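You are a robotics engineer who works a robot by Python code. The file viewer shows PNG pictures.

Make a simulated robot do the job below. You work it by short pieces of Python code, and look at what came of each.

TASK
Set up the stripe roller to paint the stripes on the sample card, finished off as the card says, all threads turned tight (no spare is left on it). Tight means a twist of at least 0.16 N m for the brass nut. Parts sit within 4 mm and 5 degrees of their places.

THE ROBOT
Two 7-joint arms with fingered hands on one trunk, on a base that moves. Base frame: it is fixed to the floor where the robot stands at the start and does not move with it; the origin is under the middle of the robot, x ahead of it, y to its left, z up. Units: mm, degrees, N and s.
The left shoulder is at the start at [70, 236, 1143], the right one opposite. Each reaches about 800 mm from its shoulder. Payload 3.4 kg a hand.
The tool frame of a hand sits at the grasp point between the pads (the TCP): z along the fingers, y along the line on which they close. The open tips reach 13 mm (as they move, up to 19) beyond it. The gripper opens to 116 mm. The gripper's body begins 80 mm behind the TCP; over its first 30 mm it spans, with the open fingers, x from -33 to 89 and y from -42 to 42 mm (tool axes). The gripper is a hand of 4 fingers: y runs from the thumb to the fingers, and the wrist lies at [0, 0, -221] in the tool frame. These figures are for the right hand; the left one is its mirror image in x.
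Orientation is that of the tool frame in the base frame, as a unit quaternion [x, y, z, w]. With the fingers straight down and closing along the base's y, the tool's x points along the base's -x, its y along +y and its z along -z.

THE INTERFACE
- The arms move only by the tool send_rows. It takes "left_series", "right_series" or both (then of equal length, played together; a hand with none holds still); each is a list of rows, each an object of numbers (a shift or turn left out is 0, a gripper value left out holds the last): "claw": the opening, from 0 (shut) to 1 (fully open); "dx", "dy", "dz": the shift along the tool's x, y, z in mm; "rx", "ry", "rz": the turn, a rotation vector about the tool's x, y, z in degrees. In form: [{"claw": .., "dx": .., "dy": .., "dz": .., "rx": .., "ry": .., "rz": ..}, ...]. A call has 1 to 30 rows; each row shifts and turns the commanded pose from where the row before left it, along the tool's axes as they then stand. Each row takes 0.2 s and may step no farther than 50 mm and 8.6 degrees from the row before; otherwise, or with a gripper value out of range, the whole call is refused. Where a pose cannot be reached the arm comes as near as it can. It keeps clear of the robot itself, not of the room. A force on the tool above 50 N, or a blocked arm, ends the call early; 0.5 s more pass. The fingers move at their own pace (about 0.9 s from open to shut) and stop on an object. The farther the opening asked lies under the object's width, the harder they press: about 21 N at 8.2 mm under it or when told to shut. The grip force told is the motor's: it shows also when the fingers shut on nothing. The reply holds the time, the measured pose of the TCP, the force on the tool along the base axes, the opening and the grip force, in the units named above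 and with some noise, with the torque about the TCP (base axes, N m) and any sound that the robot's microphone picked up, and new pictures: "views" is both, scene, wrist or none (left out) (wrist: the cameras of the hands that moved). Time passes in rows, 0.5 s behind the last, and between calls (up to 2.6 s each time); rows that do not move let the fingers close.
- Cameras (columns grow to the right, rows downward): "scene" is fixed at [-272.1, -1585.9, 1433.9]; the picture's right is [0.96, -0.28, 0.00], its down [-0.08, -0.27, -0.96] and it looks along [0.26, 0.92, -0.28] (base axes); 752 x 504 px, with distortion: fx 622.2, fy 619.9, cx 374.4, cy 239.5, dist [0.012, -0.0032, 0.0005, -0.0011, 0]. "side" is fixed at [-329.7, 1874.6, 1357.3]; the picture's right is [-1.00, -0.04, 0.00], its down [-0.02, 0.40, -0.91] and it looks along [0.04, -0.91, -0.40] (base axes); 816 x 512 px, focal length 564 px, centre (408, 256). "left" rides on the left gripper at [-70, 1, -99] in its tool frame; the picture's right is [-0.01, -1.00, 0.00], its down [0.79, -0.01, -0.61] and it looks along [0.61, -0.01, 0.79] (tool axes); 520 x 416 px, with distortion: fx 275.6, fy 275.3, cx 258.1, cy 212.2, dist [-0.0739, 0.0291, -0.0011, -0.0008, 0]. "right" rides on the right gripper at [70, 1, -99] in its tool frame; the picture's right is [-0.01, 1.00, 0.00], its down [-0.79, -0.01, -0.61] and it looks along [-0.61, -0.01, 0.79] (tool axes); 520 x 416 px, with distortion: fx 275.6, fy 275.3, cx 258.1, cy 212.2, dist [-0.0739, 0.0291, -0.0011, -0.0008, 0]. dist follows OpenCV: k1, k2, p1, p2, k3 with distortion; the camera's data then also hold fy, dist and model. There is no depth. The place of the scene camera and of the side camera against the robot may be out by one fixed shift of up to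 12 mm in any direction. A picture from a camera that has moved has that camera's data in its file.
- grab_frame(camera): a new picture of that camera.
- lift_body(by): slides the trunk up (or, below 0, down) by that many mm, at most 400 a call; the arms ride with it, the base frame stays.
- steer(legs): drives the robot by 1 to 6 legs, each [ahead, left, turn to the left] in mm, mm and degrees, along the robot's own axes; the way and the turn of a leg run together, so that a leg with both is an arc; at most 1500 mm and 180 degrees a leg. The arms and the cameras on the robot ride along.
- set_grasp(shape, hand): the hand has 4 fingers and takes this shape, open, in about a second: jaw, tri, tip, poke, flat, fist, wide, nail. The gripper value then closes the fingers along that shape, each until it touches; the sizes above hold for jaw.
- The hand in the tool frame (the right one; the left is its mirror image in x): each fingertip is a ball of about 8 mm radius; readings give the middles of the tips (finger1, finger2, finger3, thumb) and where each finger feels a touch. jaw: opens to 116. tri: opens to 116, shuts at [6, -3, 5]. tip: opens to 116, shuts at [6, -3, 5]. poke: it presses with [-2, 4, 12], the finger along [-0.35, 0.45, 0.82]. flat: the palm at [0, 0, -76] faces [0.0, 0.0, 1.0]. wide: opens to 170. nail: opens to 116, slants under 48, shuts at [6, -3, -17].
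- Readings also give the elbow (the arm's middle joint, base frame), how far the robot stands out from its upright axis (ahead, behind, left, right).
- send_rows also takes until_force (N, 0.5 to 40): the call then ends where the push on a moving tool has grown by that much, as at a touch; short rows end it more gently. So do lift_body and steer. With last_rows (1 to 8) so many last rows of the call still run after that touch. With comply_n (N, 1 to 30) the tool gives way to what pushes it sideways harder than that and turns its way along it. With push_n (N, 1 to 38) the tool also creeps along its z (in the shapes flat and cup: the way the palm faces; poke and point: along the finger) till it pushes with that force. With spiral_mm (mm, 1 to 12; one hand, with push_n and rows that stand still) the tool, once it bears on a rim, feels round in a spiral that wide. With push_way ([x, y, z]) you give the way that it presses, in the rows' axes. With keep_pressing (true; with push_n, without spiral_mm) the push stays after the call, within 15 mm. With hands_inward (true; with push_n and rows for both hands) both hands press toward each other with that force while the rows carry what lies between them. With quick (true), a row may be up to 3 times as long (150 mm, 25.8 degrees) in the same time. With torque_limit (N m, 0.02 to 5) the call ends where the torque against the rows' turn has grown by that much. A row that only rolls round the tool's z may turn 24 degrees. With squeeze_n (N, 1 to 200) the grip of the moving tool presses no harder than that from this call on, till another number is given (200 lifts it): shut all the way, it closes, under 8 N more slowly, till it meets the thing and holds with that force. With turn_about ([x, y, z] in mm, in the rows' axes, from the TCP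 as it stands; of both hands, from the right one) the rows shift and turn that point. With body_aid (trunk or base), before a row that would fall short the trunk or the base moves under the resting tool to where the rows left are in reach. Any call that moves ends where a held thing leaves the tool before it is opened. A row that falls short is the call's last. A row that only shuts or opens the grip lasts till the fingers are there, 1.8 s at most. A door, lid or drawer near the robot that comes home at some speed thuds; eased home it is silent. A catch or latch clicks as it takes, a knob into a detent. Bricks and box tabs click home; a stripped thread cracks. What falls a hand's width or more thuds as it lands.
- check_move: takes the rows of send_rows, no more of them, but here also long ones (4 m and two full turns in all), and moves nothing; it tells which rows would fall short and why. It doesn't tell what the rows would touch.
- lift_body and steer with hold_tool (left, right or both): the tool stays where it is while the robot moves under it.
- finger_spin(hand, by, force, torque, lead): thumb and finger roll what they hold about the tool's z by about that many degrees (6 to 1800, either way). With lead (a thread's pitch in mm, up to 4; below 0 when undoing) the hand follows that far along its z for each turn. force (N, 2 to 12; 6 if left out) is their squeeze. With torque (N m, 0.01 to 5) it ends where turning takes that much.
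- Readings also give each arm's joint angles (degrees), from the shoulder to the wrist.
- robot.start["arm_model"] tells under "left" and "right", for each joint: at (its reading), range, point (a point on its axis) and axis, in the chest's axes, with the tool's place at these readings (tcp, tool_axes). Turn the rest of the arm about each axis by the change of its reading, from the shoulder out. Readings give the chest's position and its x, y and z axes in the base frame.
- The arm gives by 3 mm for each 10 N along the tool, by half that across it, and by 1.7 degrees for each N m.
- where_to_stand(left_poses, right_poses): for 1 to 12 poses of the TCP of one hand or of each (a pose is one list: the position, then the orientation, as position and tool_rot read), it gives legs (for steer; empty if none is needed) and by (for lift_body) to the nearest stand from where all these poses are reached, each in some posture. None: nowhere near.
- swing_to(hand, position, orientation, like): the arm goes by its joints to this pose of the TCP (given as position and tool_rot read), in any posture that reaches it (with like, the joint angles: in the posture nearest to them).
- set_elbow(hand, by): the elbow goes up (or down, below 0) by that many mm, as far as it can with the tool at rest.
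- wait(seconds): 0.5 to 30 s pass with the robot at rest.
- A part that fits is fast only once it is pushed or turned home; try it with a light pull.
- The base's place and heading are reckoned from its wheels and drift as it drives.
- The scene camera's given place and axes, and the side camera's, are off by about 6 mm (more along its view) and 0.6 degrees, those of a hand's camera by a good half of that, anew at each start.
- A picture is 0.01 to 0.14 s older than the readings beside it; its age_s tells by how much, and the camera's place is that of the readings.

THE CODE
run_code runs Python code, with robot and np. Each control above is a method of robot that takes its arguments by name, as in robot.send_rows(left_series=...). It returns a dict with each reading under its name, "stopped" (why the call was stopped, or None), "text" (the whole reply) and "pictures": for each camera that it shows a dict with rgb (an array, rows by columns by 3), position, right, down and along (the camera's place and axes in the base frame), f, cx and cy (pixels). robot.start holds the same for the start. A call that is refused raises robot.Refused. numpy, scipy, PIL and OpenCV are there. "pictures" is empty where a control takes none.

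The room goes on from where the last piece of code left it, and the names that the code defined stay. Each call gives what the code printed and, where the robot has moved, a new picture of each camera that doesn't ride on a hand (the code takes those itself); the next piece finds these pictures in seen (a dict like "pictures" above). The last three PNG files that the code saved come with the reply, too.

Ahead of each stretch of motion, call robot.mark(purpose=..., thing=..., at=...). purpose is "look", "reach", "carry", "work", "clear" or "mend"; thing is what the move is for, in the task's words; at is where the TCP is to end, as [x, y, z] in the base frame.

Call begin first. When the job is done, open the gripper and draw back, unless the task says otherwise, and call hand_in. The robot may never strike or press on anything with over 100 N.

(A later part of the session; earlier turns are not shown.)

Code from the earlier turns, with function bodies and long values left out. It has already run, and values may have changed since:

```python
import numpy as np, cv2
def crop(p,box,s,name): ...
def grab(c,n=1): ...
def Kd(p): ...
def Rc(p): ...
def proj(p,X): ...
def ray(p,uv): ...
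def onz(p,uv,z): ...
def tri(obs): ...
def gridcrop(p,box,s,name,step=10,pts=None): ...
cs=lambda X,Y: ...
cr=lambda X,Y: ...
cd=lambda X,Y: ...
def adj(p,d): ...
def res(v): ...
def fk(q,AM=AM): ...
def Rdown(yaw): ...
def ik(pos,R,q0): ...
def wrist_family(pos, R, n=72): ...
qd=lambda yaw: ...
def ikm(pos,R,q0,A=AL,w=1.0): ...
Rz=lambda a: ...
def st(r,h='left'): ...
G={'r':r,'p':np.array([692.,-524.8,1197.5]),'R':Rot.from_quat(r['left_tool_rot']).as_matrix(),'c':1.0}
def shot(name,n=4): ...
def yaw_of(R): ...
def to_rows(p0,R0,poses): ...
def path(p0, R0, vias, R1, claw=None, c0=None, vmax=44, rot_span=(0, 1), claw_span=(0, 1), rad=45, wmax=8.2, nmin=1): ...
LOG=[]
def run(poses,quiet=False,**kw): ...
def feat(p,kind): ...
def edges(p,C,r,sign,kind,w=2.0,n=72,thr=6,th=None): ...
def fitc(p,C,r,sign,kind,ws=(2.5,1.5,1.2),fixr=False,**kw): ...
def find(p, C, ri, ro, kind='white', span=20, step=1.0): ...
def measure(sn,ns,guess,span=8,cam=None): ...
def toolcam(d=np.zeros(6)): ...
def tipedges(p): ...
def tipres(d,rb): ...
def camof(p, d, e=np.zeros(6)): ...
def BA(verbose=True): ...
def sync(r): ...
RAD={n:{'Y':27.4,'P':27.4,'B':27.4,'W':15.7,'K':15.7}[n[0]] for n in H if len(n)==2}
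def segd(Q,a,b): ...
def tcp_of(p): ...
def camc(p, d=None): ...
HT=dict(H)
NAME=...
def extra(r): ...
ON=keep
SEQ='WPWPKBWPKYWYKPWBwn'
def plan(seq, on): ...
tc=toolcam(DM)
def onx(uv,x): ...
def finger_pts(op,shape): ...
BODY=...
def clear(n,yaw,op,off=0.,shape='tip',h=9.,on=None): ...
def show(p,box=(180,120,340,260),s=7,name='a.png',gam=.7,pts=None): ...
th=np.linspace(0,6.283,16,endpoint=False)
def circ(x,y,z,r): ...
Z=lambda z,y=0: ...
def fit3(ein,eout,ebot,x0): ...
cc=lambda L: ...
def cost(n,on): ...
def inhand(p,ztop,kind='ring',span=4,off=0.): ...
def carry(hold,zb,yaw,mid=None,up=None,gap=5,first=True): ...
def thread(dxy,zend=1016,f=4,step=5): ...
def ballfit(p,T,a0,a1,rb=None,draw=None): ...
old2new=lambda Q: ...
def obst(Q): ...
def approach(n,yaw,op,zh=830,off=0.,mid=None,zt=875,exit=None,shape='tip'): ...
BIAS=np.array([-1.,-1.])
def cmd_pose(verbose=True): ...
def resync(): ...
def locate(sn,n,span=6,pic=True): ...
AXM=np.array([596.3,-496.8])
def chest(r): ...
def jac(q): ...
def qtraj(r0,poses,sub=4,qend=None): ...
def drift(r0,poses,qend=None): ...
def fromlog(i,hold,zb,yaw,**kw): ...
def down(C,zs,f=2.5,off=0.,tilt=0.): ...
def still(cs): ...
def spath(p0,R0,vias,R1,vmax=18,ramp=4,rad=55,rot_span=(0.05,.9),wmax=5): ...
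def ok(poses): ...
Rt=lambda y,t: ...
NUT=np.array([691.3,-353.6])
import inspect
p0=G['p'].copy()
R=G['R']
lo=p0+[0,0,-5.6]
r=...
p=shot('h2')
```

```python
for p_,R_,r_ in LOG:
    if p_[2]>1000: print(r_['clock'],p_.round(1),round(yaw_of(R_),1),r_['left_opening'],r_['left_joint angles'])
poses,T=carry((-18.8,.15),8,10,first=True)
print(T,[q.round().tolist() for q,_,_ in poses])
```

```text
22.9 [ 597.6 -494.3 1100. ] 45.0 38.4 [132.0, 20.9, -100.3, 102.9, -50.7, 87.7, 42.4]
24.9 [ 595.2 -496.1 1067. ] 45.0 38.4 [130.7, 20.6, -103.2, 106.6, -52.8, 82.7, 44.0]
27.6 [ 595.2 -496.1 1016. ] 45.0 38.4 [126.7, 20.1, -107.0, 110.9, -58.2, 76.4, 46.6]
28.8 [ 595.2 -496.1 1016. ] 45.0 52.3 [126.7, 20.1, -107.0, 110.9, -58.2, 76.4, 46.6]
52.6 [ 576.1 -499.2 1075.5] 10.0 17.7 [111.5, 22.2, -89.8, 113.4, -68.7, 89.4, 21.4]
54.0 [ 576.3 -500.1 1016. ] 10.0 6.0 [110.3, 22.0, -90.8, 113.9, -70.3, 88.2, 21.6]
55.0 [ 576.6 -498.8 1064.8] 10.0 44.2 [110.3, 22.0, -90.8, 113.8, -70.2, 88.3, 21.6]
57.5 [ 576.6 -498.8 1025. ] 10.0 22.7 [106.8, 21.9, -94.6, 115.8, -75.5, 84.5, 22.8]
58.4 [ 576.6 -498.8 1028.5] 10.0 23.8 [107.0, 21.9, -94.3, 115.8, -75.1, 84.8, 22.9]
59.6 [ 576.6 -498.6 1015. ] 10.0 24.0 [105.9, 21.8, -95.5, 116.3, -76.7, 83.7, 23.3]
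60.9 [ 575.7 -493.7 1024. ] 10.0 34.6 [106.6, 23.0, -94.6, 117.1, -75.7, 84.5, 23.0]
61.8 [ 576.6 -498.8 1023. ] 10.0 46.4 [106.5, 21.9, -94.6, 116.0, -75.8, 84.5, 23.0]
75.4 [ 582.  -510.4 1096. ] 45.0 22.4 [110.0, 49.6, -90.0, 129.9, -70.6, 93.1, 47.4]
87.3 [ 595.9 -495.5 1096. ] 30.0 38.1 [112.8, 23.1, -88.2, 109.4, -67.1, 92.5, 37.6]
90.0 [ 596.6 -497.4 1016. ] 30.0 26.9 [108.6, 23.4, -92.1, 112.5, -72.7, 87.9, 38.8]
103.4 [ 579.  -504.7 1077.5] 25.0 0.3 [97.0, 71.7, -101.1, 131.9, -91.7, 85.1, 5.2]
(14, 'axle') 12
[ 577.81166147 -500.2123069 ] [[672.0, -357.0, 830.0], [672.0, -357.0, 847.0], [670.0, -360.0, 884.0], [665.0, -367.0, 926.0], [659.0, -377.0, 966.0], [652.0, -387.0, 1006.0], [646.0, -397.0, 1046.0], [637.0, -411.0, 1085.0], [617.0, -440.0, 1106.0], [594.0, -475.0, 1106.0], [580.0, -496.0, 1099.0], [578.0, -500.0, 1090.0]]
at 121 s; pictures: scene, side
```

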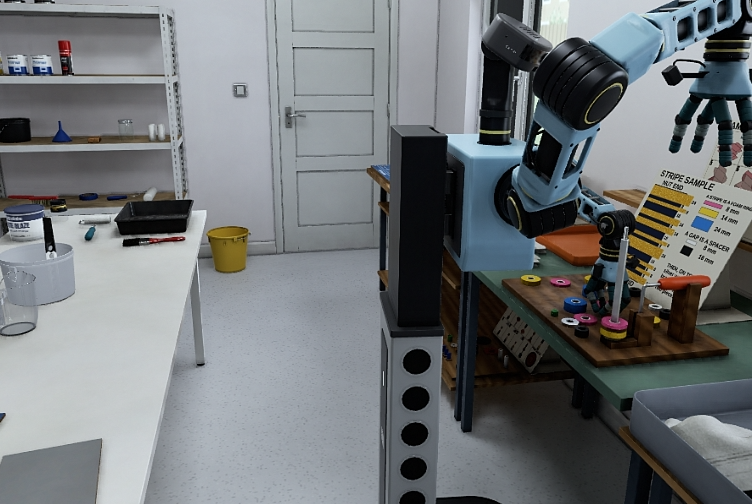

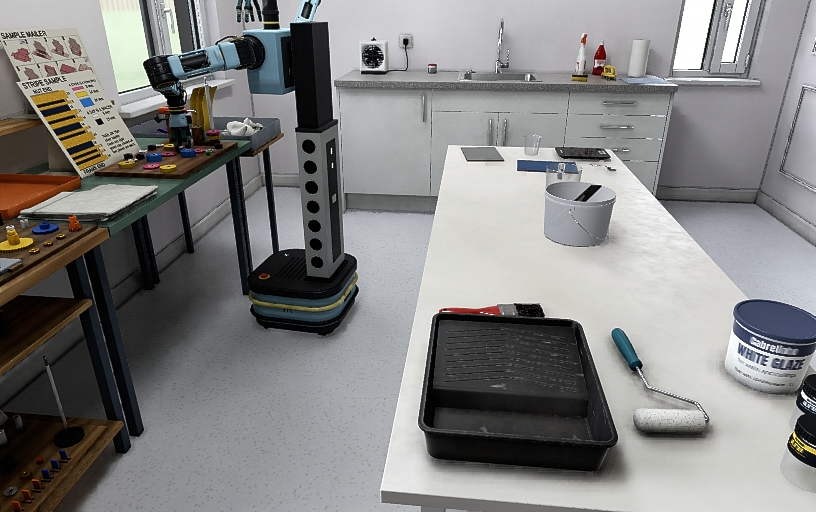

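```python
robot.mark(purpose='carry',thing='white spacer',at=[*map(float,T),1016])
r=run(poses);extra(r)
if r['stopped']:resync()
ON.discard('W2')
p=shot('h3');dz=G['p'][2]-1077.5
ax=G['R'].T@(np.array([*AXM,1077.5])-G['p'])
print(ax)
show(p,(200,90,330,220),7,'a.png',pts=np.vstack([circ(ax[0],ax[1],ax[2],3.5)]))
for zt in (0,1,2):print(zt,inhand(p,zt,'W',off=-18.8))
```

```text
t 123.5 stop None pos [ 577.6 -499.9 1089.6] rpy [ 0.1  0.2 10. ] F [0.0, 0.4, -0.1] T [-0.02, 0.01, -0.05] open 23.9 grip 6.9
   err [-0.2  0.3 -0.9] elbow [615.4, -198.9, 1266.7] q [106.4, 20.7, -82.4, 110.8, -70.7, 96.8, 22.3]
    ['left_fingertips: [[-19.0, 20.7, 5.7], [18.7, 9.4, 0.6], [18.3, -9.9, 1.0], [-18.6, -20.2, 3.7]]', 'left_touch: [[-19.4, 16.7, 5.1], -, -, [-19.7, -15.2, 3.9]]']
[-18.8    0.15  13.  ]
0 [[-19.15, 0.09, 0.0, 8.41, 65], [-18.97, 0.4, 0.0, 15.34, 50]]
1 [[-18.65, 0.06, 1.0, 8.49, 65], [-18.46, 0.38, 1.0, 15.5, 50]]
2 [[-18.15, 0.04, 2.0, 8.58, 65], [-17.96, 0.35, 2.0, 15.64, 50]]
at 124 s; pictures: scene, side, a.png
```

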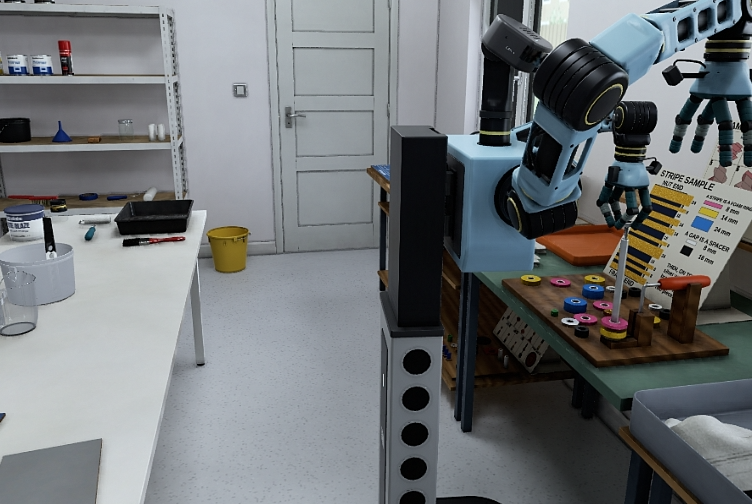

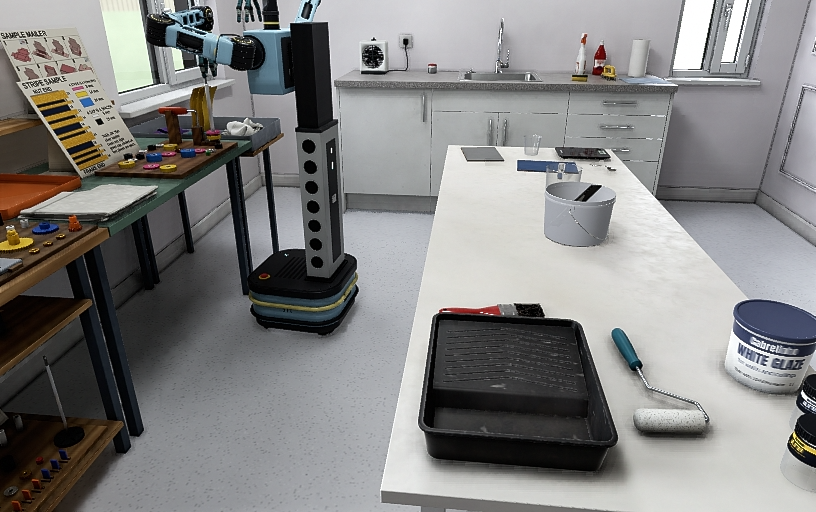

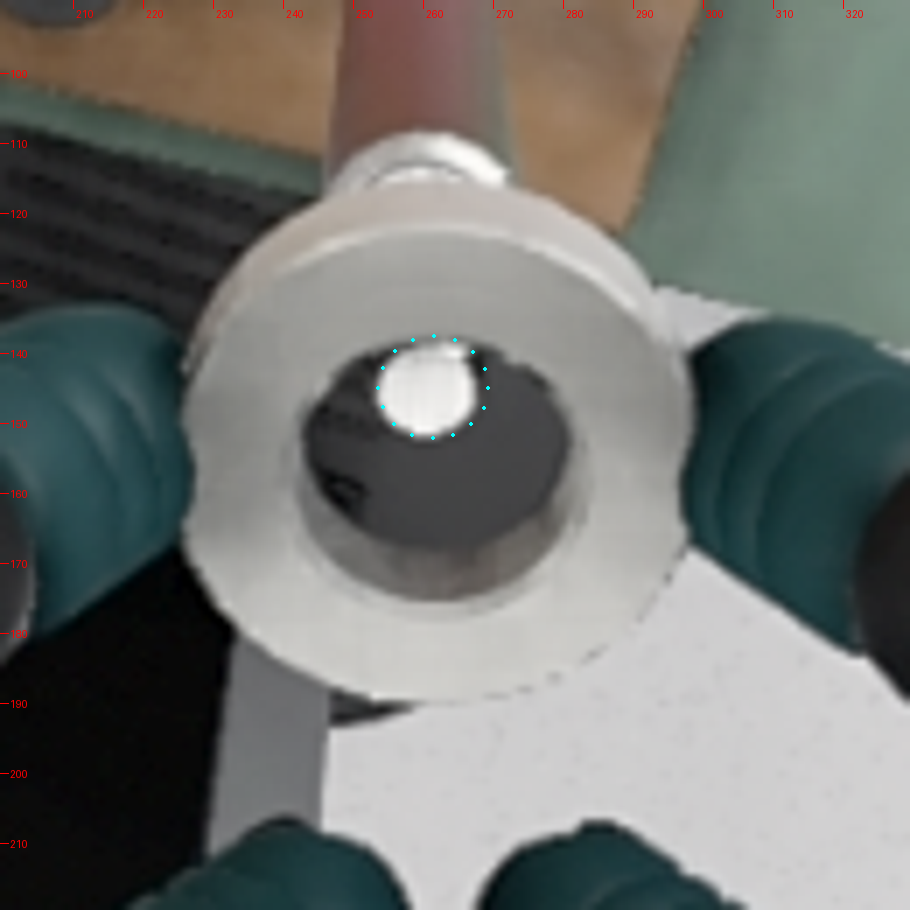

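```python
s=onz(tc,np.array([[260.4,145.5]]),13)[0];print(s)
d=s[:2]-np.array([-19.1,.1]);print(d)
r=thread(d,zend=1018,f=3)
if r['stopped']:resync()
p=shot('h4');show(p,(160,60,360,260),4,'a.png')
```

```text
[-18.52402681   0.59770382  13.        ]
[0.57597319 0.49770382]
t 127.3 stop None pos [ 578.1 -499.9 1018.5] rpy [ 0.1  0.3 10. ] F [0.2, -1.1, 0.5] T [0.03, 0.0, -0.02] open 23.9 grip 7.0
   err [ 0.9 -0.1  0.5] elbow [621.0, -194.2, 1234.8] q [100.0, 21.5, -89.1, 115.3, -79.6, 90.1, 23.9]
    ['left_fingertips: [[-19.0, 20.7, 5.7], [18.7, 9.4, 0.6], [18.3, -9.9, 1.0], [-18.6, -20.2, 3.7]]', 'left_touch: [[-18.7, 15.8, 5.6], -, -, [-19.2, -14.9, 3.6]]']
at 127 s; pictures: scene, side, a.png
```

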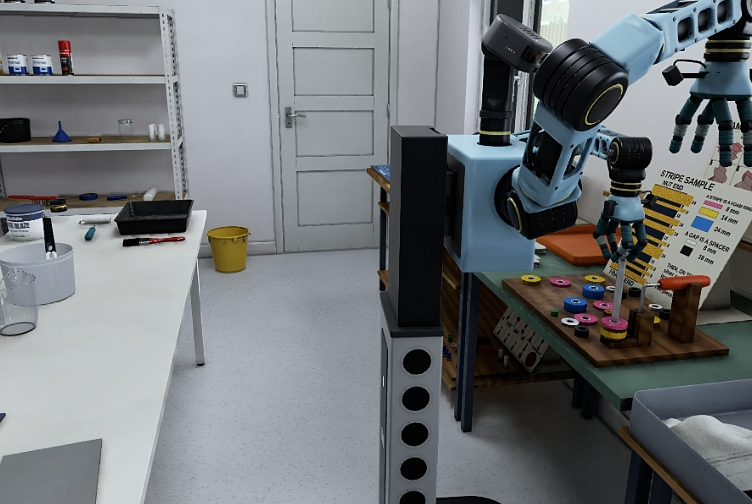

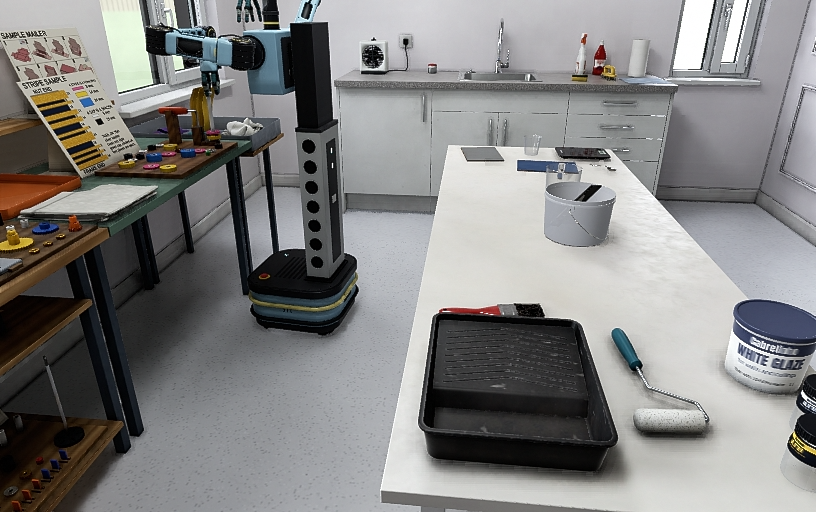

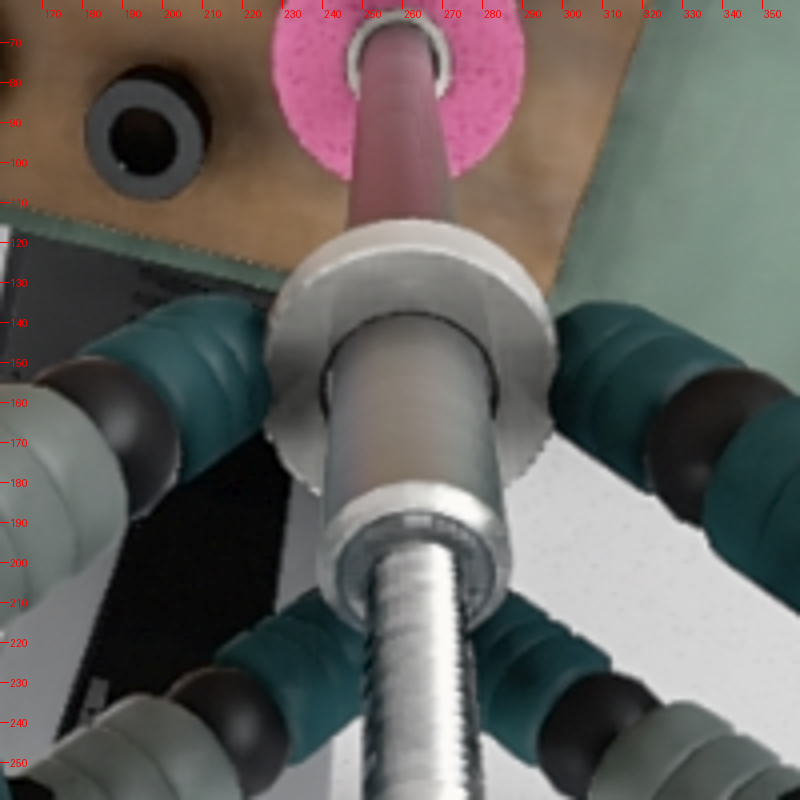

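```python
for y in range(-30,100,10):
    print(y,'P3',clear('P3',y,55),'P2',clear('P2',y,55),'K4',clear('K4',y,26))
on=[m for m in ON if m!='P3']
for y in range(-30,100,15):print(y,'nut',clear('nut',y,55,h=18,on=on))
for p_,R_,r_ in LOG:
    if 76<r_['clock']<90: print(r_['clock'],p_.round(1),round(yaw_of(R_),1),r_['left_opening'],r_['left_fingertips'],r_['left_touch'])
```

```text
-30 P3 ((-1.8, 'nut'), (107.3, 'post1')) P2 ((31.9, 'Y1'), (157.9, 'card')) K4 ((4.3, 'W5'), (27.9, 'post2'))
-20 P3 ((1.1, 'nut'), (109.5, 'post1')) P2 ((29.3, 'B2'), (157.3, 'card')) K4 ((7.1, 'Y4'), (25.0, 'card'))
-10 P3 ((-4.9, 'nut'), (109.6, 'post1')) P2 ((26.3, 'B2'), (155.1, 'card')) K4 ((10.2, 'Y4'), (22.9, 'card'))
0 P3 ((-9.0, 'nut'), (107.3, 'post1')) P2 ((21.8, 'Y1'), (155.0, 'card')) K4 ((7.2, 'W4'), (22.7, 'card'))
10 P3 ((-8.9, 'nut'), (107.5, 'post1')) P2 ((15.6, 'Y1'), (156.9, 'card')) K4 ((4.0, 'W4'), (24.6, 'card'))
20 P3 ((-4.8, 'nut'), (110.1, 'post1')) P2 ((10.4, 'Y1'), (158.4, 'card')) K4 ((2.1, 'W4'), (28.5, 'card'))
30 P3 ((1.4, 'nut'), (114.9, 'post1')) P2 ((6.7, 'Y1'), (155.0, 'card')) K4 ((1.4, 'W5'), (30.2, 'card'))
40 P3 ((7.4, 'B1'), (117.7, 'post2')) P2 ((5.4, 'Y1'), (152.6, 'card')) K4 ((1.7, 'W5'), (28.4, 'card'))
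50 P3 ((3.7, 'B1'), (119.7, 'post2')) P2 ((6.4, 'Y1'), (151.2, 'card')) K4 ((3.6, 'W5'), (25.4, 'card'))
60 P3 ((2.6, 'B1'), (124.0, 'post2')) P2 ((9.8, 'Y1'), (150.9, 'card')) K4 ((5.6, 'Y4'), (23.9, 'card'))
70 P3 ((3.5, 'B1'), (124.8, 'card')) P2 ((12.2, 'Y1'), (151.8, 'card')) K4 ((5.2, 'Y4'), (23.8, 'card'))
80 P3 ((6.7, 'B1'), (126.7, 'card')) P2 ((7.9, 'Y1'), (153.7, 'card')) K4 ((6.3, 'Y4'), (25.3, 'card'))
90 P3 ((6.7, 'B1'), (127.1, 'card')) P2 ((5.6, 'Y1'), (154.0, 'card')) K4 ((8.6, 'Y4'), (25.6, 'card'))
-30 nut ((9.7, 'P1'), (52.9, 'post1'))
-15 nut ((17.6, 'P1'), (56.6, 'post1'))
0 nut ((10.6, 'B1'), (53.6, 'post1'))
15 nut ((6.4, 'B1'), (53.8, 'post1'))
30 nut ((7.4, 'B1'), (60.0, 'post1'))
45 nut ((9.8, 'P1'), (70.9, 'post1'))
60 nut ((5.2, 'P1'), (80.8, 'post2'))
75 nut ((4.7, 'P1'), (87.8, 'post1'))
90 nut ((8.2, 'P1'), (87.9, 'stack'))
Traceback (most recent call last):
  File "code83", line 6, in <module>
    if 76<r_['clock']<90: print(r_['clock'],p_.round(1),round(yaw_of(R_),1),r_['left_opening'],r_['left_fingertips'],r_['left_touch'])
                                                                                                                     ~~^^^^^^^^^^^^^^
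KeyError: 'left_touch'
at 127 s; pictures: none, as the robot has not moved
```

```python
for p_,R_,r_ in LOG:
    if 64<r_['clock']<91: print(r_['clock'],p_.round(1),r_['left_position'],round(yaw_of(R_),1),r_['left_opening'],r_['left_grasp_force'],r_['left_wrist_force'],r_['stopped'],'\n    ',r_['left_fingertips'],r_.get('left_touch'))
poses=approach('P2',-15,55,zh=830)
print([q.round().tolist() for q,_,_ in poses])
```

```text
66.8 [ 592.8 -206.5  830. ] [592.6, -208.7, 829.1] 50.0 62.3 0.1 [0.2, -0.1, 1.0] None 
     [[-18.9, 39.4, 5.0], [20.2, 38.6, 5.4], [19.5, -38.8, 5.0], [-19.3, -39.0, 3.3]] None
68.4 [ 591.3 -203.8  808.5] [591.5, -205.8, 814.3] 50.0 62.2 0.0 [0.0, -0.6, 0.3] stopped in row 6 (left hand): the force on the tool changed by as much as was asked; the commanded pose now lies on the row's line, as far along as the tool got 
     [[-18.9, 39.4, 5.0], [20.2, 38.6, 5.4], [19.5, -38.8, 5.0], [-19.3, -39.0, 3.3]] None
71.1 [ 591.3 -203.8  814.2] [591.2, -207.2, 814.3] 50.0 44.5 0.0 [1.5, -0.9, 8.4] None 
     [[-19.3, 36.2, 5.1], [19.1, 28.1, 4.4], [18.5, -15.3, 5.6], [-18.8, -33.9, 5.2]] [[-19.6, 40.2, 13.0], [15.8, 30.0, 14.5], [18.1, -15.2, 14.5], None]
72.9 [ 591.3 -203.8  812. ] [591.3, -206.1, 814.0] 50.0 38.9 4.3 [0.8, 0.5, 1.2] None 
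     [[-18.5, 35.5, 5.4], [18.6, 20.2, 3.2], [18.8, -6.6, 1.7], [-18.8, -32.1, 5.5]] [[-18.9, 31.1, 8.1], None, None, [-17.8, -25.9, 6.1]]
75.4 [ 582.  -510.4 1096. ] [593.5, -373.7, 1065.4] 45.0 22.4 0.0 [0.1, 0.9, -0.2] stopped in row 11 (left hand): the held thing left the tool; the commanded pose is now the measured one 
     [[-18.9, 22.1, 3.7], [19.3, 17.8, 5.4], [18.7, -4.9, 3.5], [-19.2, -22.9, 4.2]] None
79.0 [ 780.4 -321.7  830. ] [780.7, -320.4, 829.7] -15.0 55.1 0.0 [-0.3, 0.4, -0.3] None 
     [[-18.7, 36.0, 4.2], [19.0, 36.4, 5.7], [19.4, -35.5, 3.1], [-19.5, -34.3, 4.7]] None
81.0 [ 783.2 -321.7  808.5] [784.5, -320.4, 812.4] -15.0 55.1 0.1 [0.2, -0.4, 1.6] stopped in row 8 (left hand): the force on the tool changed by as much as was asked; the commanded pose now lies on the row's line, as far along as the tool got 
     [[-18.7, 36.0, 4.2], [19.3, 34.7, 3.7], [19.4, -35.5, 3.1], [-19.5, -34.3, 4.7]] [None, [20.3, 38.3, 13.2], None, None]
82.3 [ 783.2 -321.7  811.9] [783.1, -319.3, 813.9] -15.0 38.7 4.3 [-0.3, 2.2, 3.0] None 
     [[-19.5, 28.3, 5.4], [19.3, 30.0, 5.4], [19.1, -26.9, 5.0], [-18.7, -25.9, 5.2]] [[-15.9, 26.2, 7.8], [16.9, 28.2, 8.5], [15.0, -22.8, 5.9], [-15.0, -22.8, 5.9]]
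83.2 [ 783.2 -321.7  824.4] [783.5, -320.7, 823.9] -15.0 38.5 4.1 [0.5, 1.0, -0.6] None 
     [[-19.5, 28.3, 5.4], [19.3, 30.0, 5.4], [19.1, -26.9, 5.0], [-18.7, -25.9, 5.2]] [[-15.7, 23.1, 5.6], [14.8, 25.3, 6.3], [14.6, -22.5, 5.7], [-14.7, -21.9, 6.8]]
84.4 [ 783.2 -321.7  832.4] [783.8, -321.4, 833.8] -15.0 38.5 4.2 [-0.8, 0.7, 0.4] None 
     [[-19.5, 28.3, 5.4], [19.3, 30.0, 5.4], [19.1, -26.9, 5.0], [-18.7, -25.9, 5.2]] [[-14.8, 22.6, 5.5], [14.9, 25.3, 5.8], [14.5, -23.7, 6.2], [-14.3, -21.6, 6.3]]
87.3 [ 595.9 -495.5 1096. ] [594.8, -494.7, 1097.8] 30.0 38.1 3.6 [-0.3, 0.1, 0.1] None 
     [[-19.5, 27.5, 4.8], [19.4, 28.7, 4.8], [19.1, -26.9, 5.0], [-18.7, -25.9, 5.2]] [[-14.8, 22.2, 5.6], [14.7, 24.3, 7.1], [15.0, -22.9, 7.9], [-15.7, -22.4, 6.7]]
90.0 [ 596.6 -497.4 1016. ] [595.9, -495.1, 1050.0] 30.0 26.9 3.5 [-0.7, 0.0, -0.8] stopped in row 11 (left hand): the held thing left the tool; the commanded pose is now the measured one 
     [[-18.5, 18.5, 3.3], [18.7, 20.3, 2.8], [19.0, -18.4, 3.1], [-18.4, -18.4, 3.0]] None
(6, 'axle') 14
[[594.0, -497.0, 1019.0], [632.0, -490.0, 1021.0], [672.0, -476.0, 1020.0], [688.0, -440.0, 1007.0], [689.0, -400.0, 991.0], [690.0, -360.0, 974.0], [691.0, -320.0, 958.0], [692.0, -281.0, 941.0], [693.0, -241.0, 925.0], [694.0, -201.0, 909.0], [695.0, -161.0, 892.0], [696.0, -128.0, 866.0], [697.0, -120.0, 840.0], [697.0, -119.0, 830.0]]
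at 127 s; pictures: scene, side
```

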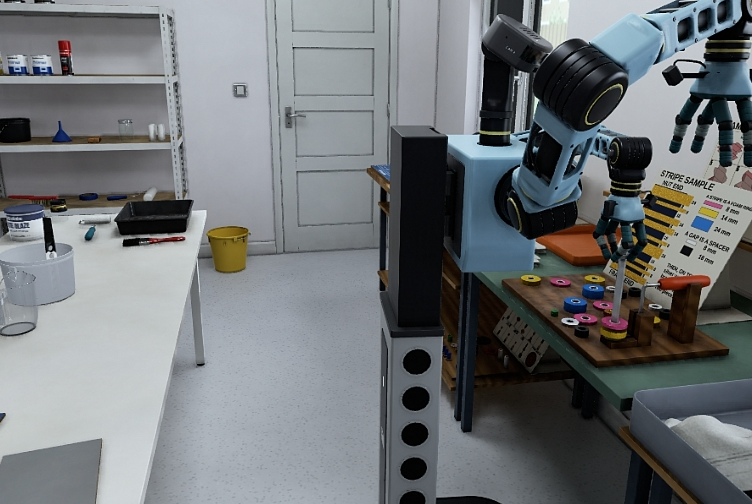

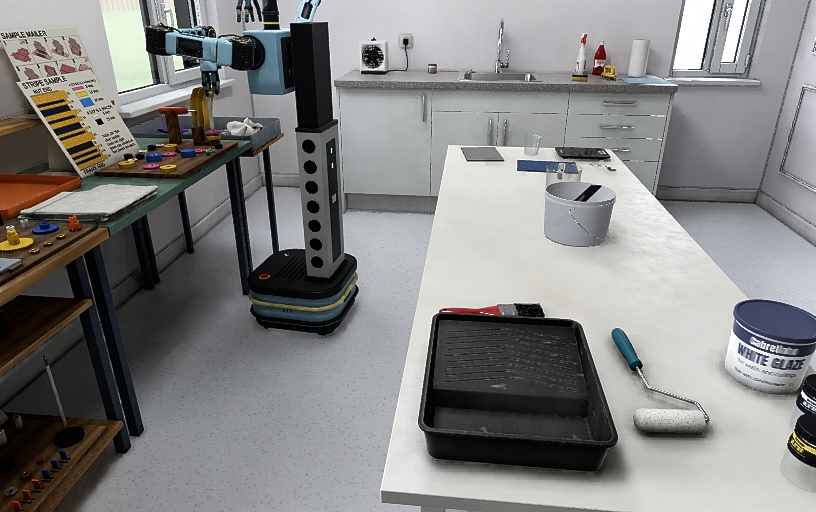

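```python
def release(op,thing):
    robot.mark(purpose='clear',thing=thing,at=[*map(float,G['p'])])
    r=run(still([op,None]),quiet=True);extra(r);p=shot('rel',2);show(p,(160,20,360,260),3,'b.png');return r
r=release(46,'white spacer')
assert not any(r.get('left_touch') or [])
poses=approach('P2',-15,55,zh=830)
r=run(poses);extra(r)
C,n=locate('p2h','P2')
```

```text
['left_fingertips: [[-19.2, 30.5, 4.7], [18.9, 30.5, 3.8], [18.1, -30.8, 3.5], [-18.9, -31.1, 4.9]]', 'heard: thud']
(6, 'axle') 14
t 132.3 stop None pos [ 697.3 -118.5  829.6] rpy [  0.1   0.  -15.1] F [-0.5, 0.9, 0.6] T [0.0, 0.01, -0.01] open 54.8 grip 0.0
   err [ 0.8  0.9 -0.4] elbow [457.8, 31.3, 1172.8] q [79.5, 82.6, -104.0, 108.1, -99.5, 67.4, -67.4]
    ['left_fingertips: [[-18.8, 35.1, 4.8], [19.0, 34.8, 5.2], [18.4, -34.4, 4.2], [-18.5, -34.9, 4.5]]']
P2 seen [ 696.1 -118.9  808.2] 8.38 72 11.28 72 shift [-1.5 -0.5] in tool [ 0.6  0.4 21.8]
at 132 s; pictures: scene, side, b.png, a.png
```

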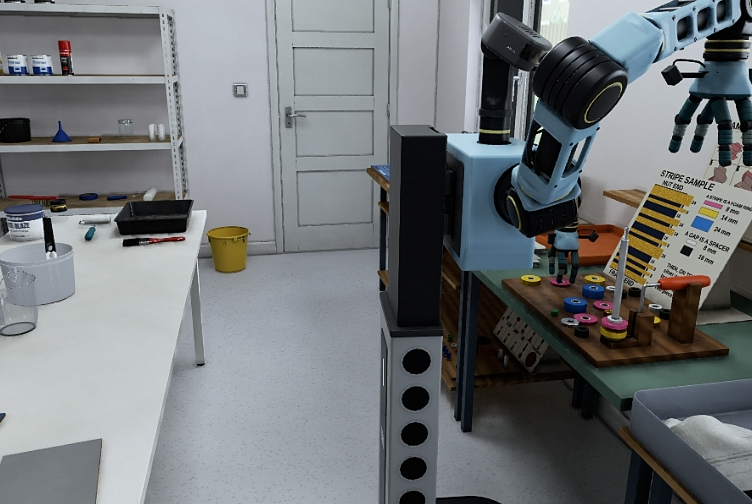

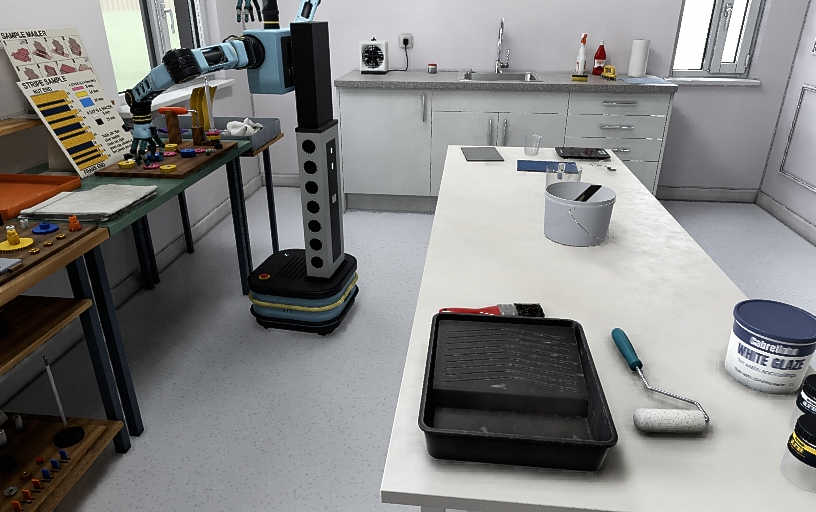

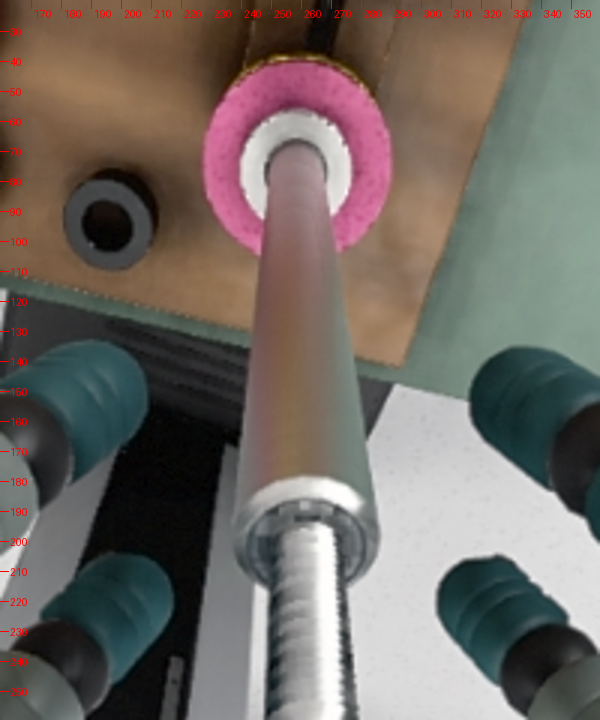

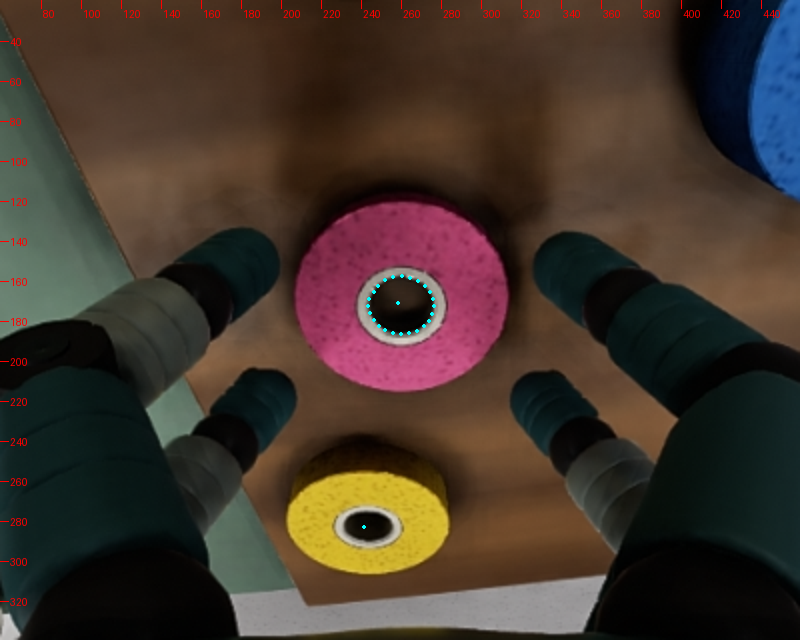

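```python
r=down(C,(823,819,816,814,812.5,811,809.5,808),f=2.5);extra(r)
r=run(still([None]*2+[28]*4),squeeze_n=4,push_n=3);extra(r);resync()
p=shot('p2g');show(p,(160,80,360,260),4,'a.png')
for zt in (4,5,6,7):print(zt,inhand(p,zt,'ring'))
```

```text
t 134.2 stop stopped in row 7 (left hand): the force on the tool changed by as much as was asked; the commanded pose now lies on the row's line, as far along as the tool got pos [ 697.2 -118.7  813.1] rpy [  0.1   0.  -15.1] F [-0.5, 1.0, 0.2] T [-0.02, 0.03, -0.03] open 54.8 grip 0.0
   err [1.1 0.  5.1] elbow [461.3, 27.3, 1170.4] q [77.6, 81.3, -104.6, 106.6, -100.3, 64.9, -67.2]
cmd [ 695.97 -118.95  813.95] [-1.000e-02 -6.000e-02 -1.494e+01] rms 0.09 was [ 696.1 -118.7  808. ]
    ['left_fingertips: [[-18.8, 35.1, 4.8], [19.0, 34.8, 5.2], [18.4, -34.4, 4.2], [-18.5, -34.9, 4.5]]']
t 135.7 stop None pos [ 696.5 -118.6  813.8] rpy [  0.2   0.  -15.1] F [0.2, 0.3, 4.3] T [0.09, 0.06, -0.03] open 41.0 grip 4.6
   err [ 0.5  0.4 -0.2] elbow [461.6, 26.0, 1168.6] q [77.5, 81.1, -104.6, 106.4, -100.3, 65.0, -67.1]
    ['left_fingertips: [[-18.8, 28.2, 4.2], [19.2, 28.2, 5.8], [18.4, -28.7, 4.7], [-18.9, -27.8, 4.4]]', 'left_touch: [[-15.0, 21.6, 6.4], [16.5, 27.5, 8.6], [15.7, -26.4, 8.1], [-13.3, -23.1, 4.1]]']
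cmd [ 696.52 -118.37  812.54] [ -0.04  -0.02 -14.97] rms 0.27 was [ 696. -119.  814.]
4 [[-0.98, -0.05, 4.0, 11.08, 71]]
5 [[-0.33, -0.07, 5.0, 11.18, 71]]
6 [[0.32, -0.09, 6.0, 11.28, 71]]
7 [[0.97, -0.11, 7.0, 11.39, 71]]
at 136 s; pictures: scene, side, a.png
```

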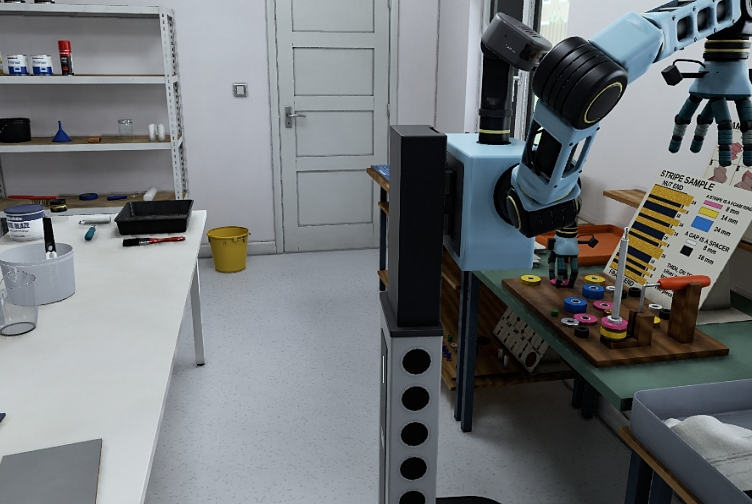

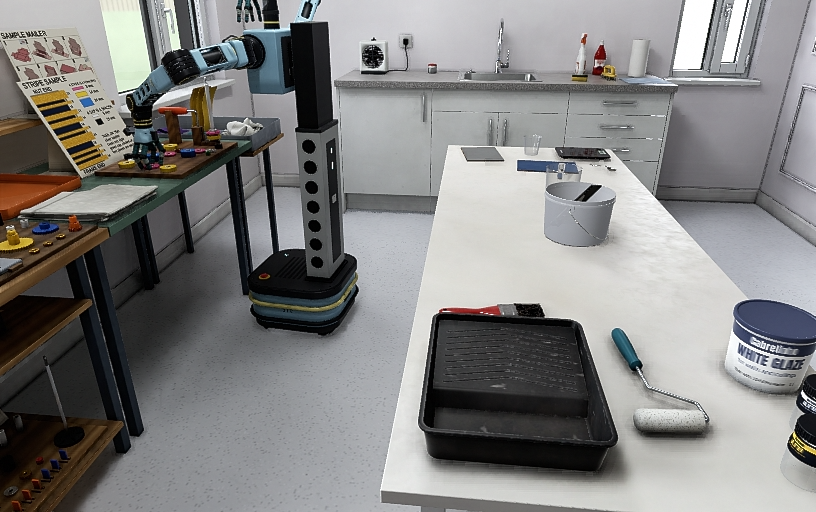

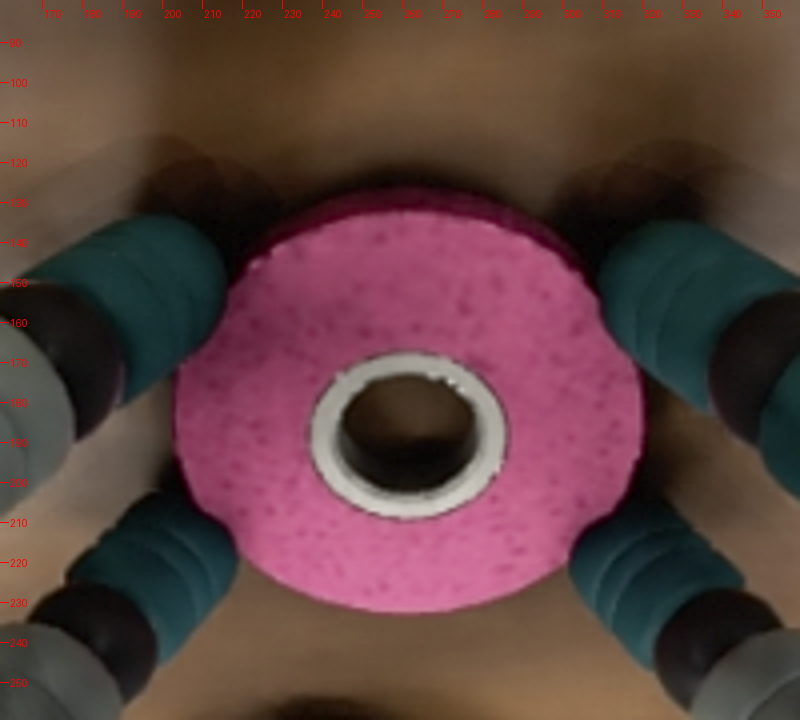

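```python
def tonut(hold,zb,yaw,thing,zc=850,mid=None,tilt=0,vmax=34):
    R=Rt(yaw,tilt);T=NUT-(R@[hold[0],hold[1],zb])[:2];p0=G['p'].copy();zt=813.7-(R@[hold[0],hold[1],zb])[2]
    robot.mark(purpose='carry',thing=thing,at=[*map(float,T),float(zt)])
    f=[(p0+[0,0,4],G['R'],None),(p0+[0,0,11],G['R'],None)]
    poses=f+path(f[-1][0],G['R'],[[p0[0],p0[1],zc]]+(mid or [])+[[*T,zc],[*T,zt+5]],R,rot_span=(.1,.85),rad=22,vmax=vmax)
    ok(poses);return poses,T,zt
poses,T,zt=tonut((0,-.1),13.7,-15,'pink foam ring',zc=853)
print([q.round().tolist() for q,_,_ in poses],zt)
r=run(poses);extra(r)
if r['stopped']:resync()
p=shot('p2n');show(p,(160,80,360,260),4,'a.png',pts=proj(camc(p),np.c_[NUT[0]+4.9*np.cos(th),NUT[1]+4.9*np.sin(th),813.7+0*th]))
for z_ in (5,6,7):print(z_,inhand(p,z_,'ring'))
```

```text
[[697.0, -118.0, 817.0], [697.0, -118.0, 824.0], [697.0, -119.0, 837.0], [696.0, -140.0, 853.0], [695.0, -173.0, 853.0], [695.0, -206.0, 853.0], [694.0, -239.0, 853.0], [693.0, -272.0, 853.0], [692.0, -305.0, 853.0], [692.0, -338.0, 853.0], [691.0, -353.0, 840.0], [691.0, -354.0, 832.0]] 827.4000000000001
t 139.3 stop None pos [ 692.2 -352.6  832.4] rpy [  0.1   0.  -15.1] F [0.2, -0.8, 0.1] T [-0.01, -0.03, -0.02] open 41.0 grip 4.0
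   err [ 0.9  0.9 -0. ] elbow [583.4, -85.7, 1142.5] q [78.9, 46.9, -101.1, 108.0, -103.6, 74.5, -31.2]
    ['left_fingertips: [[-18.8, 28.2, 4.2], [19.2, 28.2, 5.8], [18.4, -28.7, 4.7], [-18.9, -27.8, 4.4]]', 'left_touch: [[-14.9, 21.5, 5.7], [16.1, 23.2, 6.4], [14.7, -22.8, 5.9], [-13.1, -22.8, 5.8]]']
5 [[-0.6, -0.16, 5.0, 11.1, 71]]
6 [[0.05, -0.18, 6.0, 11.21, 71]]
7 [[0.7, -0.2, 7.0, 11.31, 71]]
at 139 s; pictures: scene, side, a.png
```

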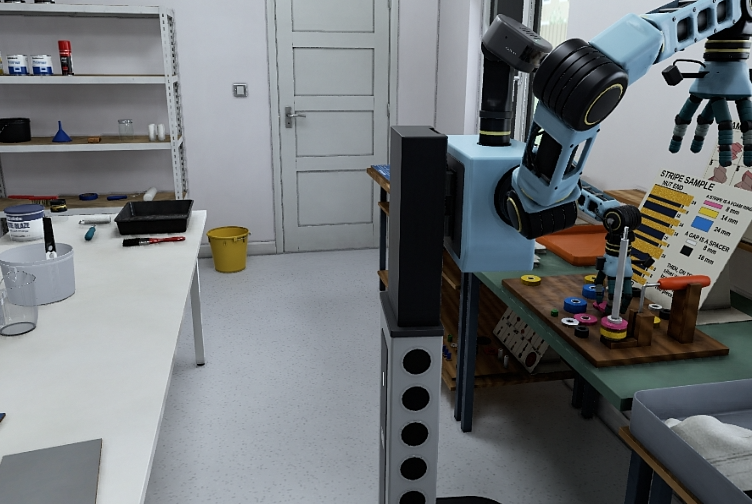

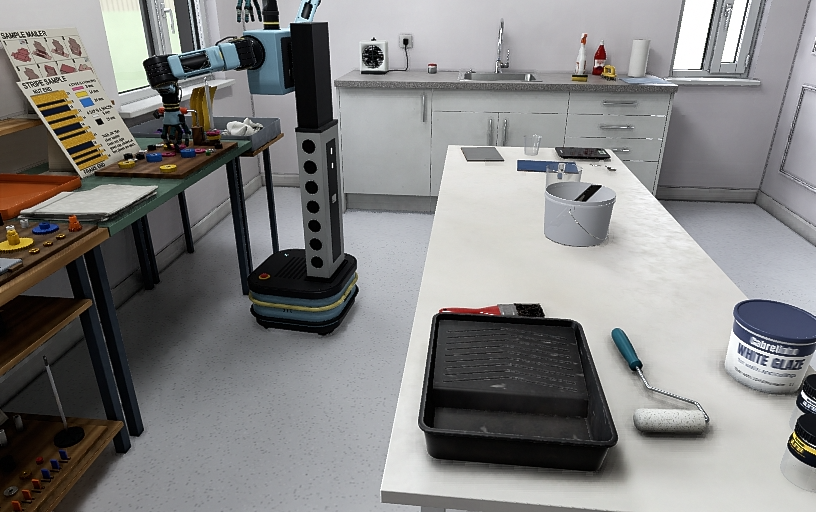

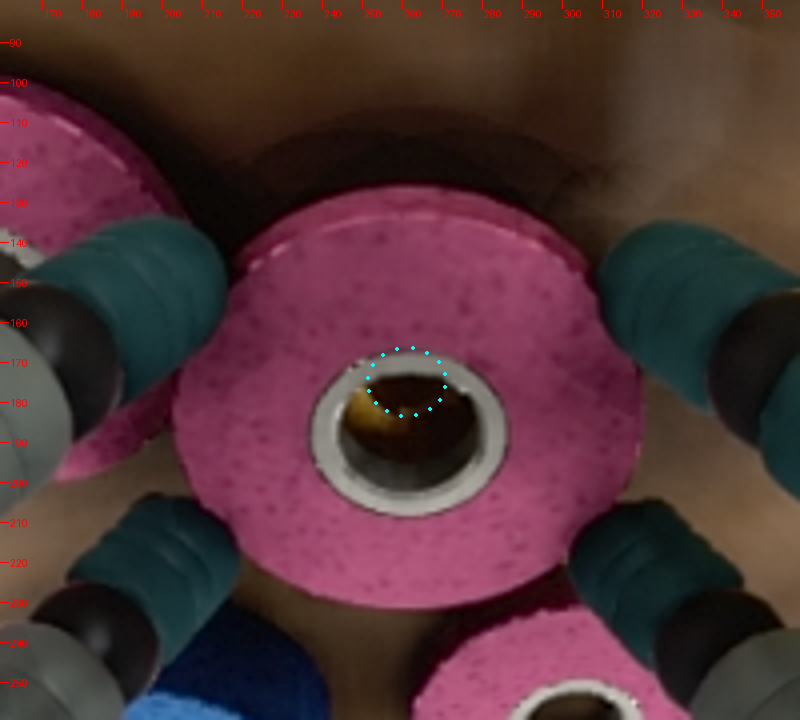

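```python
def regrip(zt,opn,shut,sq,zlow=823.3):
    p0=G['p'].copy();R=G['R']
    zs=[z for z in (zt+2.5,zt+1,zt-.2,zt-1.5) if z<p0[2]]
    r=run([(np.array([p0[0],p0[1],z]),R,None) for z in zs],until_force=1.5,quiet=True);st(r)
    if r['stopped']:resync()
    p0=G['p'].copy();R=G['R'];lo=np.array([p0[0],p0[1],zlow])
    r=run([(p0,R,opn/116),((p0+lo)/2,R,None),(lo,R,None),(lo,R,None),(lo,R,shut/116),(lo,R,None),(lo,R,None)],squeeze_n=sq);extra(r);return r
r=regrip(828.1,49,28,9,823.5)
p=shot('p2r');show(p,(160,80,360,260),4,'a.png')
for z_ in (0,1,2,3):print(z_,inhand(p,z_,'ring'))
```

```text
t 140.9 stop stopped in row 4 (left hand): the force on the tool changed by as much as was asked; the commanded pose now lies on the row's line, as far along as the tool got pos [ 691.5 -353.3  828.6] rpy [  0.1   0.  -15.1] F [0.6, 0.9, 2.1] T [-0.03, 0.03, 0.0] open 40.9 grip 3.4
cmd [ 690.98 -353.79  827.54] [ -0.04   0.03 -15.16] rms 0.11 was [ 691.3 -353.5  826.6]
t 143.4 stop None pos [ 692.  -353.9  822.5] rpy [  0.1   0.  -15.1] F [0.5, 0.7, 0.3] T [-0.01, 0.03, 0.02] open 38.5 grip 9.3
   err [ 1.  -0.1 -1. ] elbow [583.0, -86.4, 1139.5] q [77.9, 46.4, -101.5, 107.2, -104.6, 73.5, -31.2]
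    ['left_fingertips: [[-18.8, 24.7, 3.9], [19.4, 28.1, 4.2], [19.3, -26.4, 5.8], [-18.7, -27.8, 4.5]]', 'left_touch: [[-17.7, 21.8, 4.0], [16.3, 22.8, 5.9], [16.4, -22.6, 5.1], [-15.3, -22.8, 4.0]]']
0 [[-1.02, -0.21, -0.0, 11.14, 71]]
1 [[-0.35, -0.24, 1.0, 11.25, 71]]
2 [[0.33, -0.26, 2.0, 11.36, 71]]
3 [[1.01, -0.29, 3.0, 11.47, 71]]
at 143 s; pictures: scene, side, a.png
```

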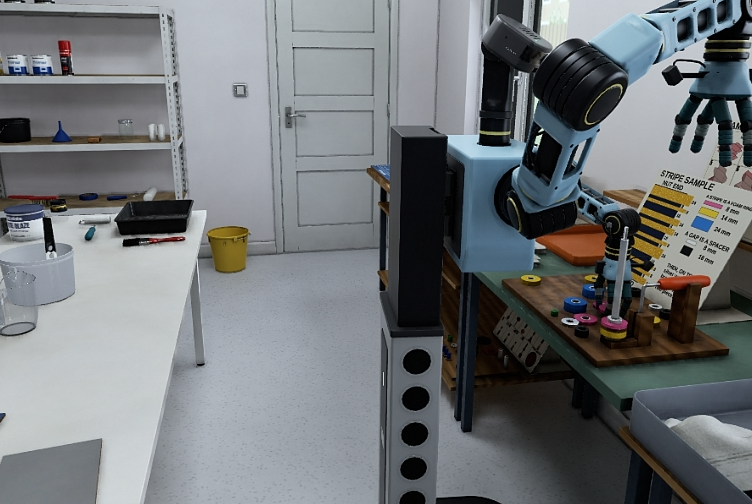

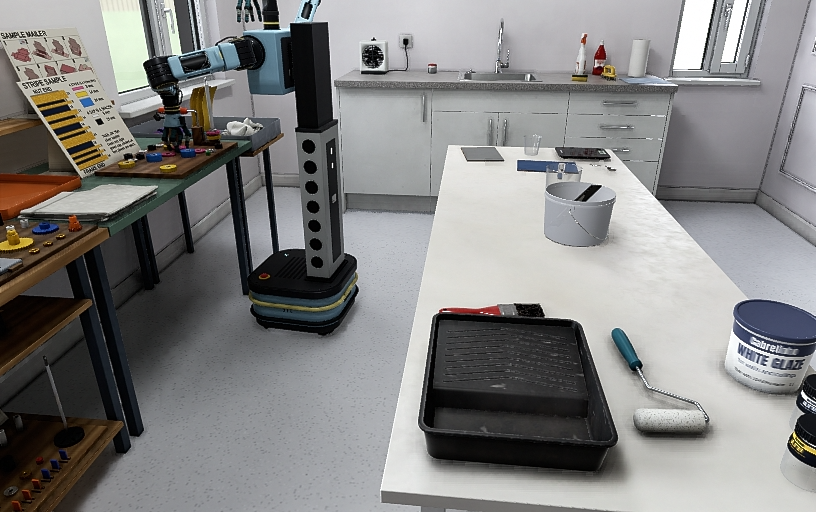

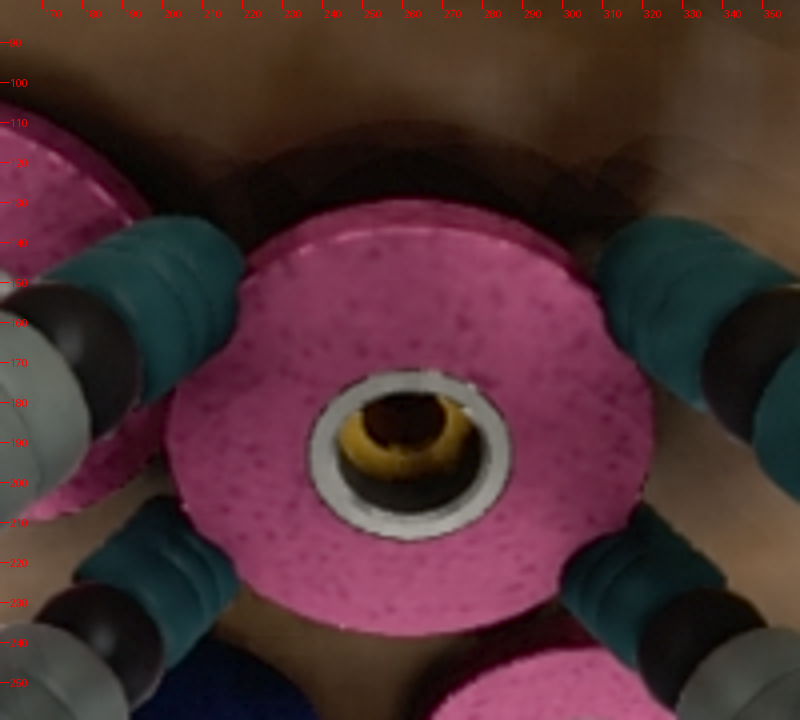

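```python
def hover(hold,ztop,h,yaw,thing,kind='ring',gap=3.5,zend=1018,**kw):
    poses,T=carry(hold,ztop+h,yaw,gap=gap,**kw)
    robot.mark(purpose='carry',thing=thing,at=[*map(float,T),zend])
    r=run(poses);extra(r)
    if r['stopped']:resync()
    p=shot('hov');ax=G['R'].T@(np.array([*AXM,1077.5])-G['p']);print('axle in tool',ax.round(2))
    u=proj(tc,[[hold[0],hold[1],ztop]])[0].astype(int)
    sh=G['R'].T@(np.array([*AXM,1047.5])-G['p'])
    show(p,(u[0]-60,u[1]-80,u[0]+60,u[1]+40),7,'a.png',pts=np.vstack([circ(ax[0],ax[1],ax[2],3.3),circ(sh[0],sh[1],sh[2],7.9)]))
    print('predicted stud px',proj(tc,[ax]).round(1))
    if kind: print('held',inhand(p,ztop,kind,off=hold[0]))
    return p,ax
p,ax=hover((-.15,-.25),1.3,8,10,'pink foam ring');ON.discard('P2')
```

```text
(8, 'axle') 12
Traceback (most recent call last):
  File "code89", line 13, in <module>
    p,ax=hover((-.15,-.25),1.3,8,10,'pink foam ring');ON.discard('P2')
         ~~~~~^^^^^^^^^^^^^^^^^^^^^^^^^^^^^^^^^^^^^^^
  File "code89", line 2, in hover
    poses,T=carry(hold,ztop+h,yaw,gap=gap,**kw)
            ~~~~~^^^^^^^^^^^^^^^^^^^^^^^^^^^^^^
  File "code59", line 14, in carry
    print(min(worst[:-2]),len(poses));assert min(worst[:-2])[0]>8
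                                             ^^^^^^^^^^^^^^^^^^^^
AssertionError
at 143 s; pictures: scene, side
```

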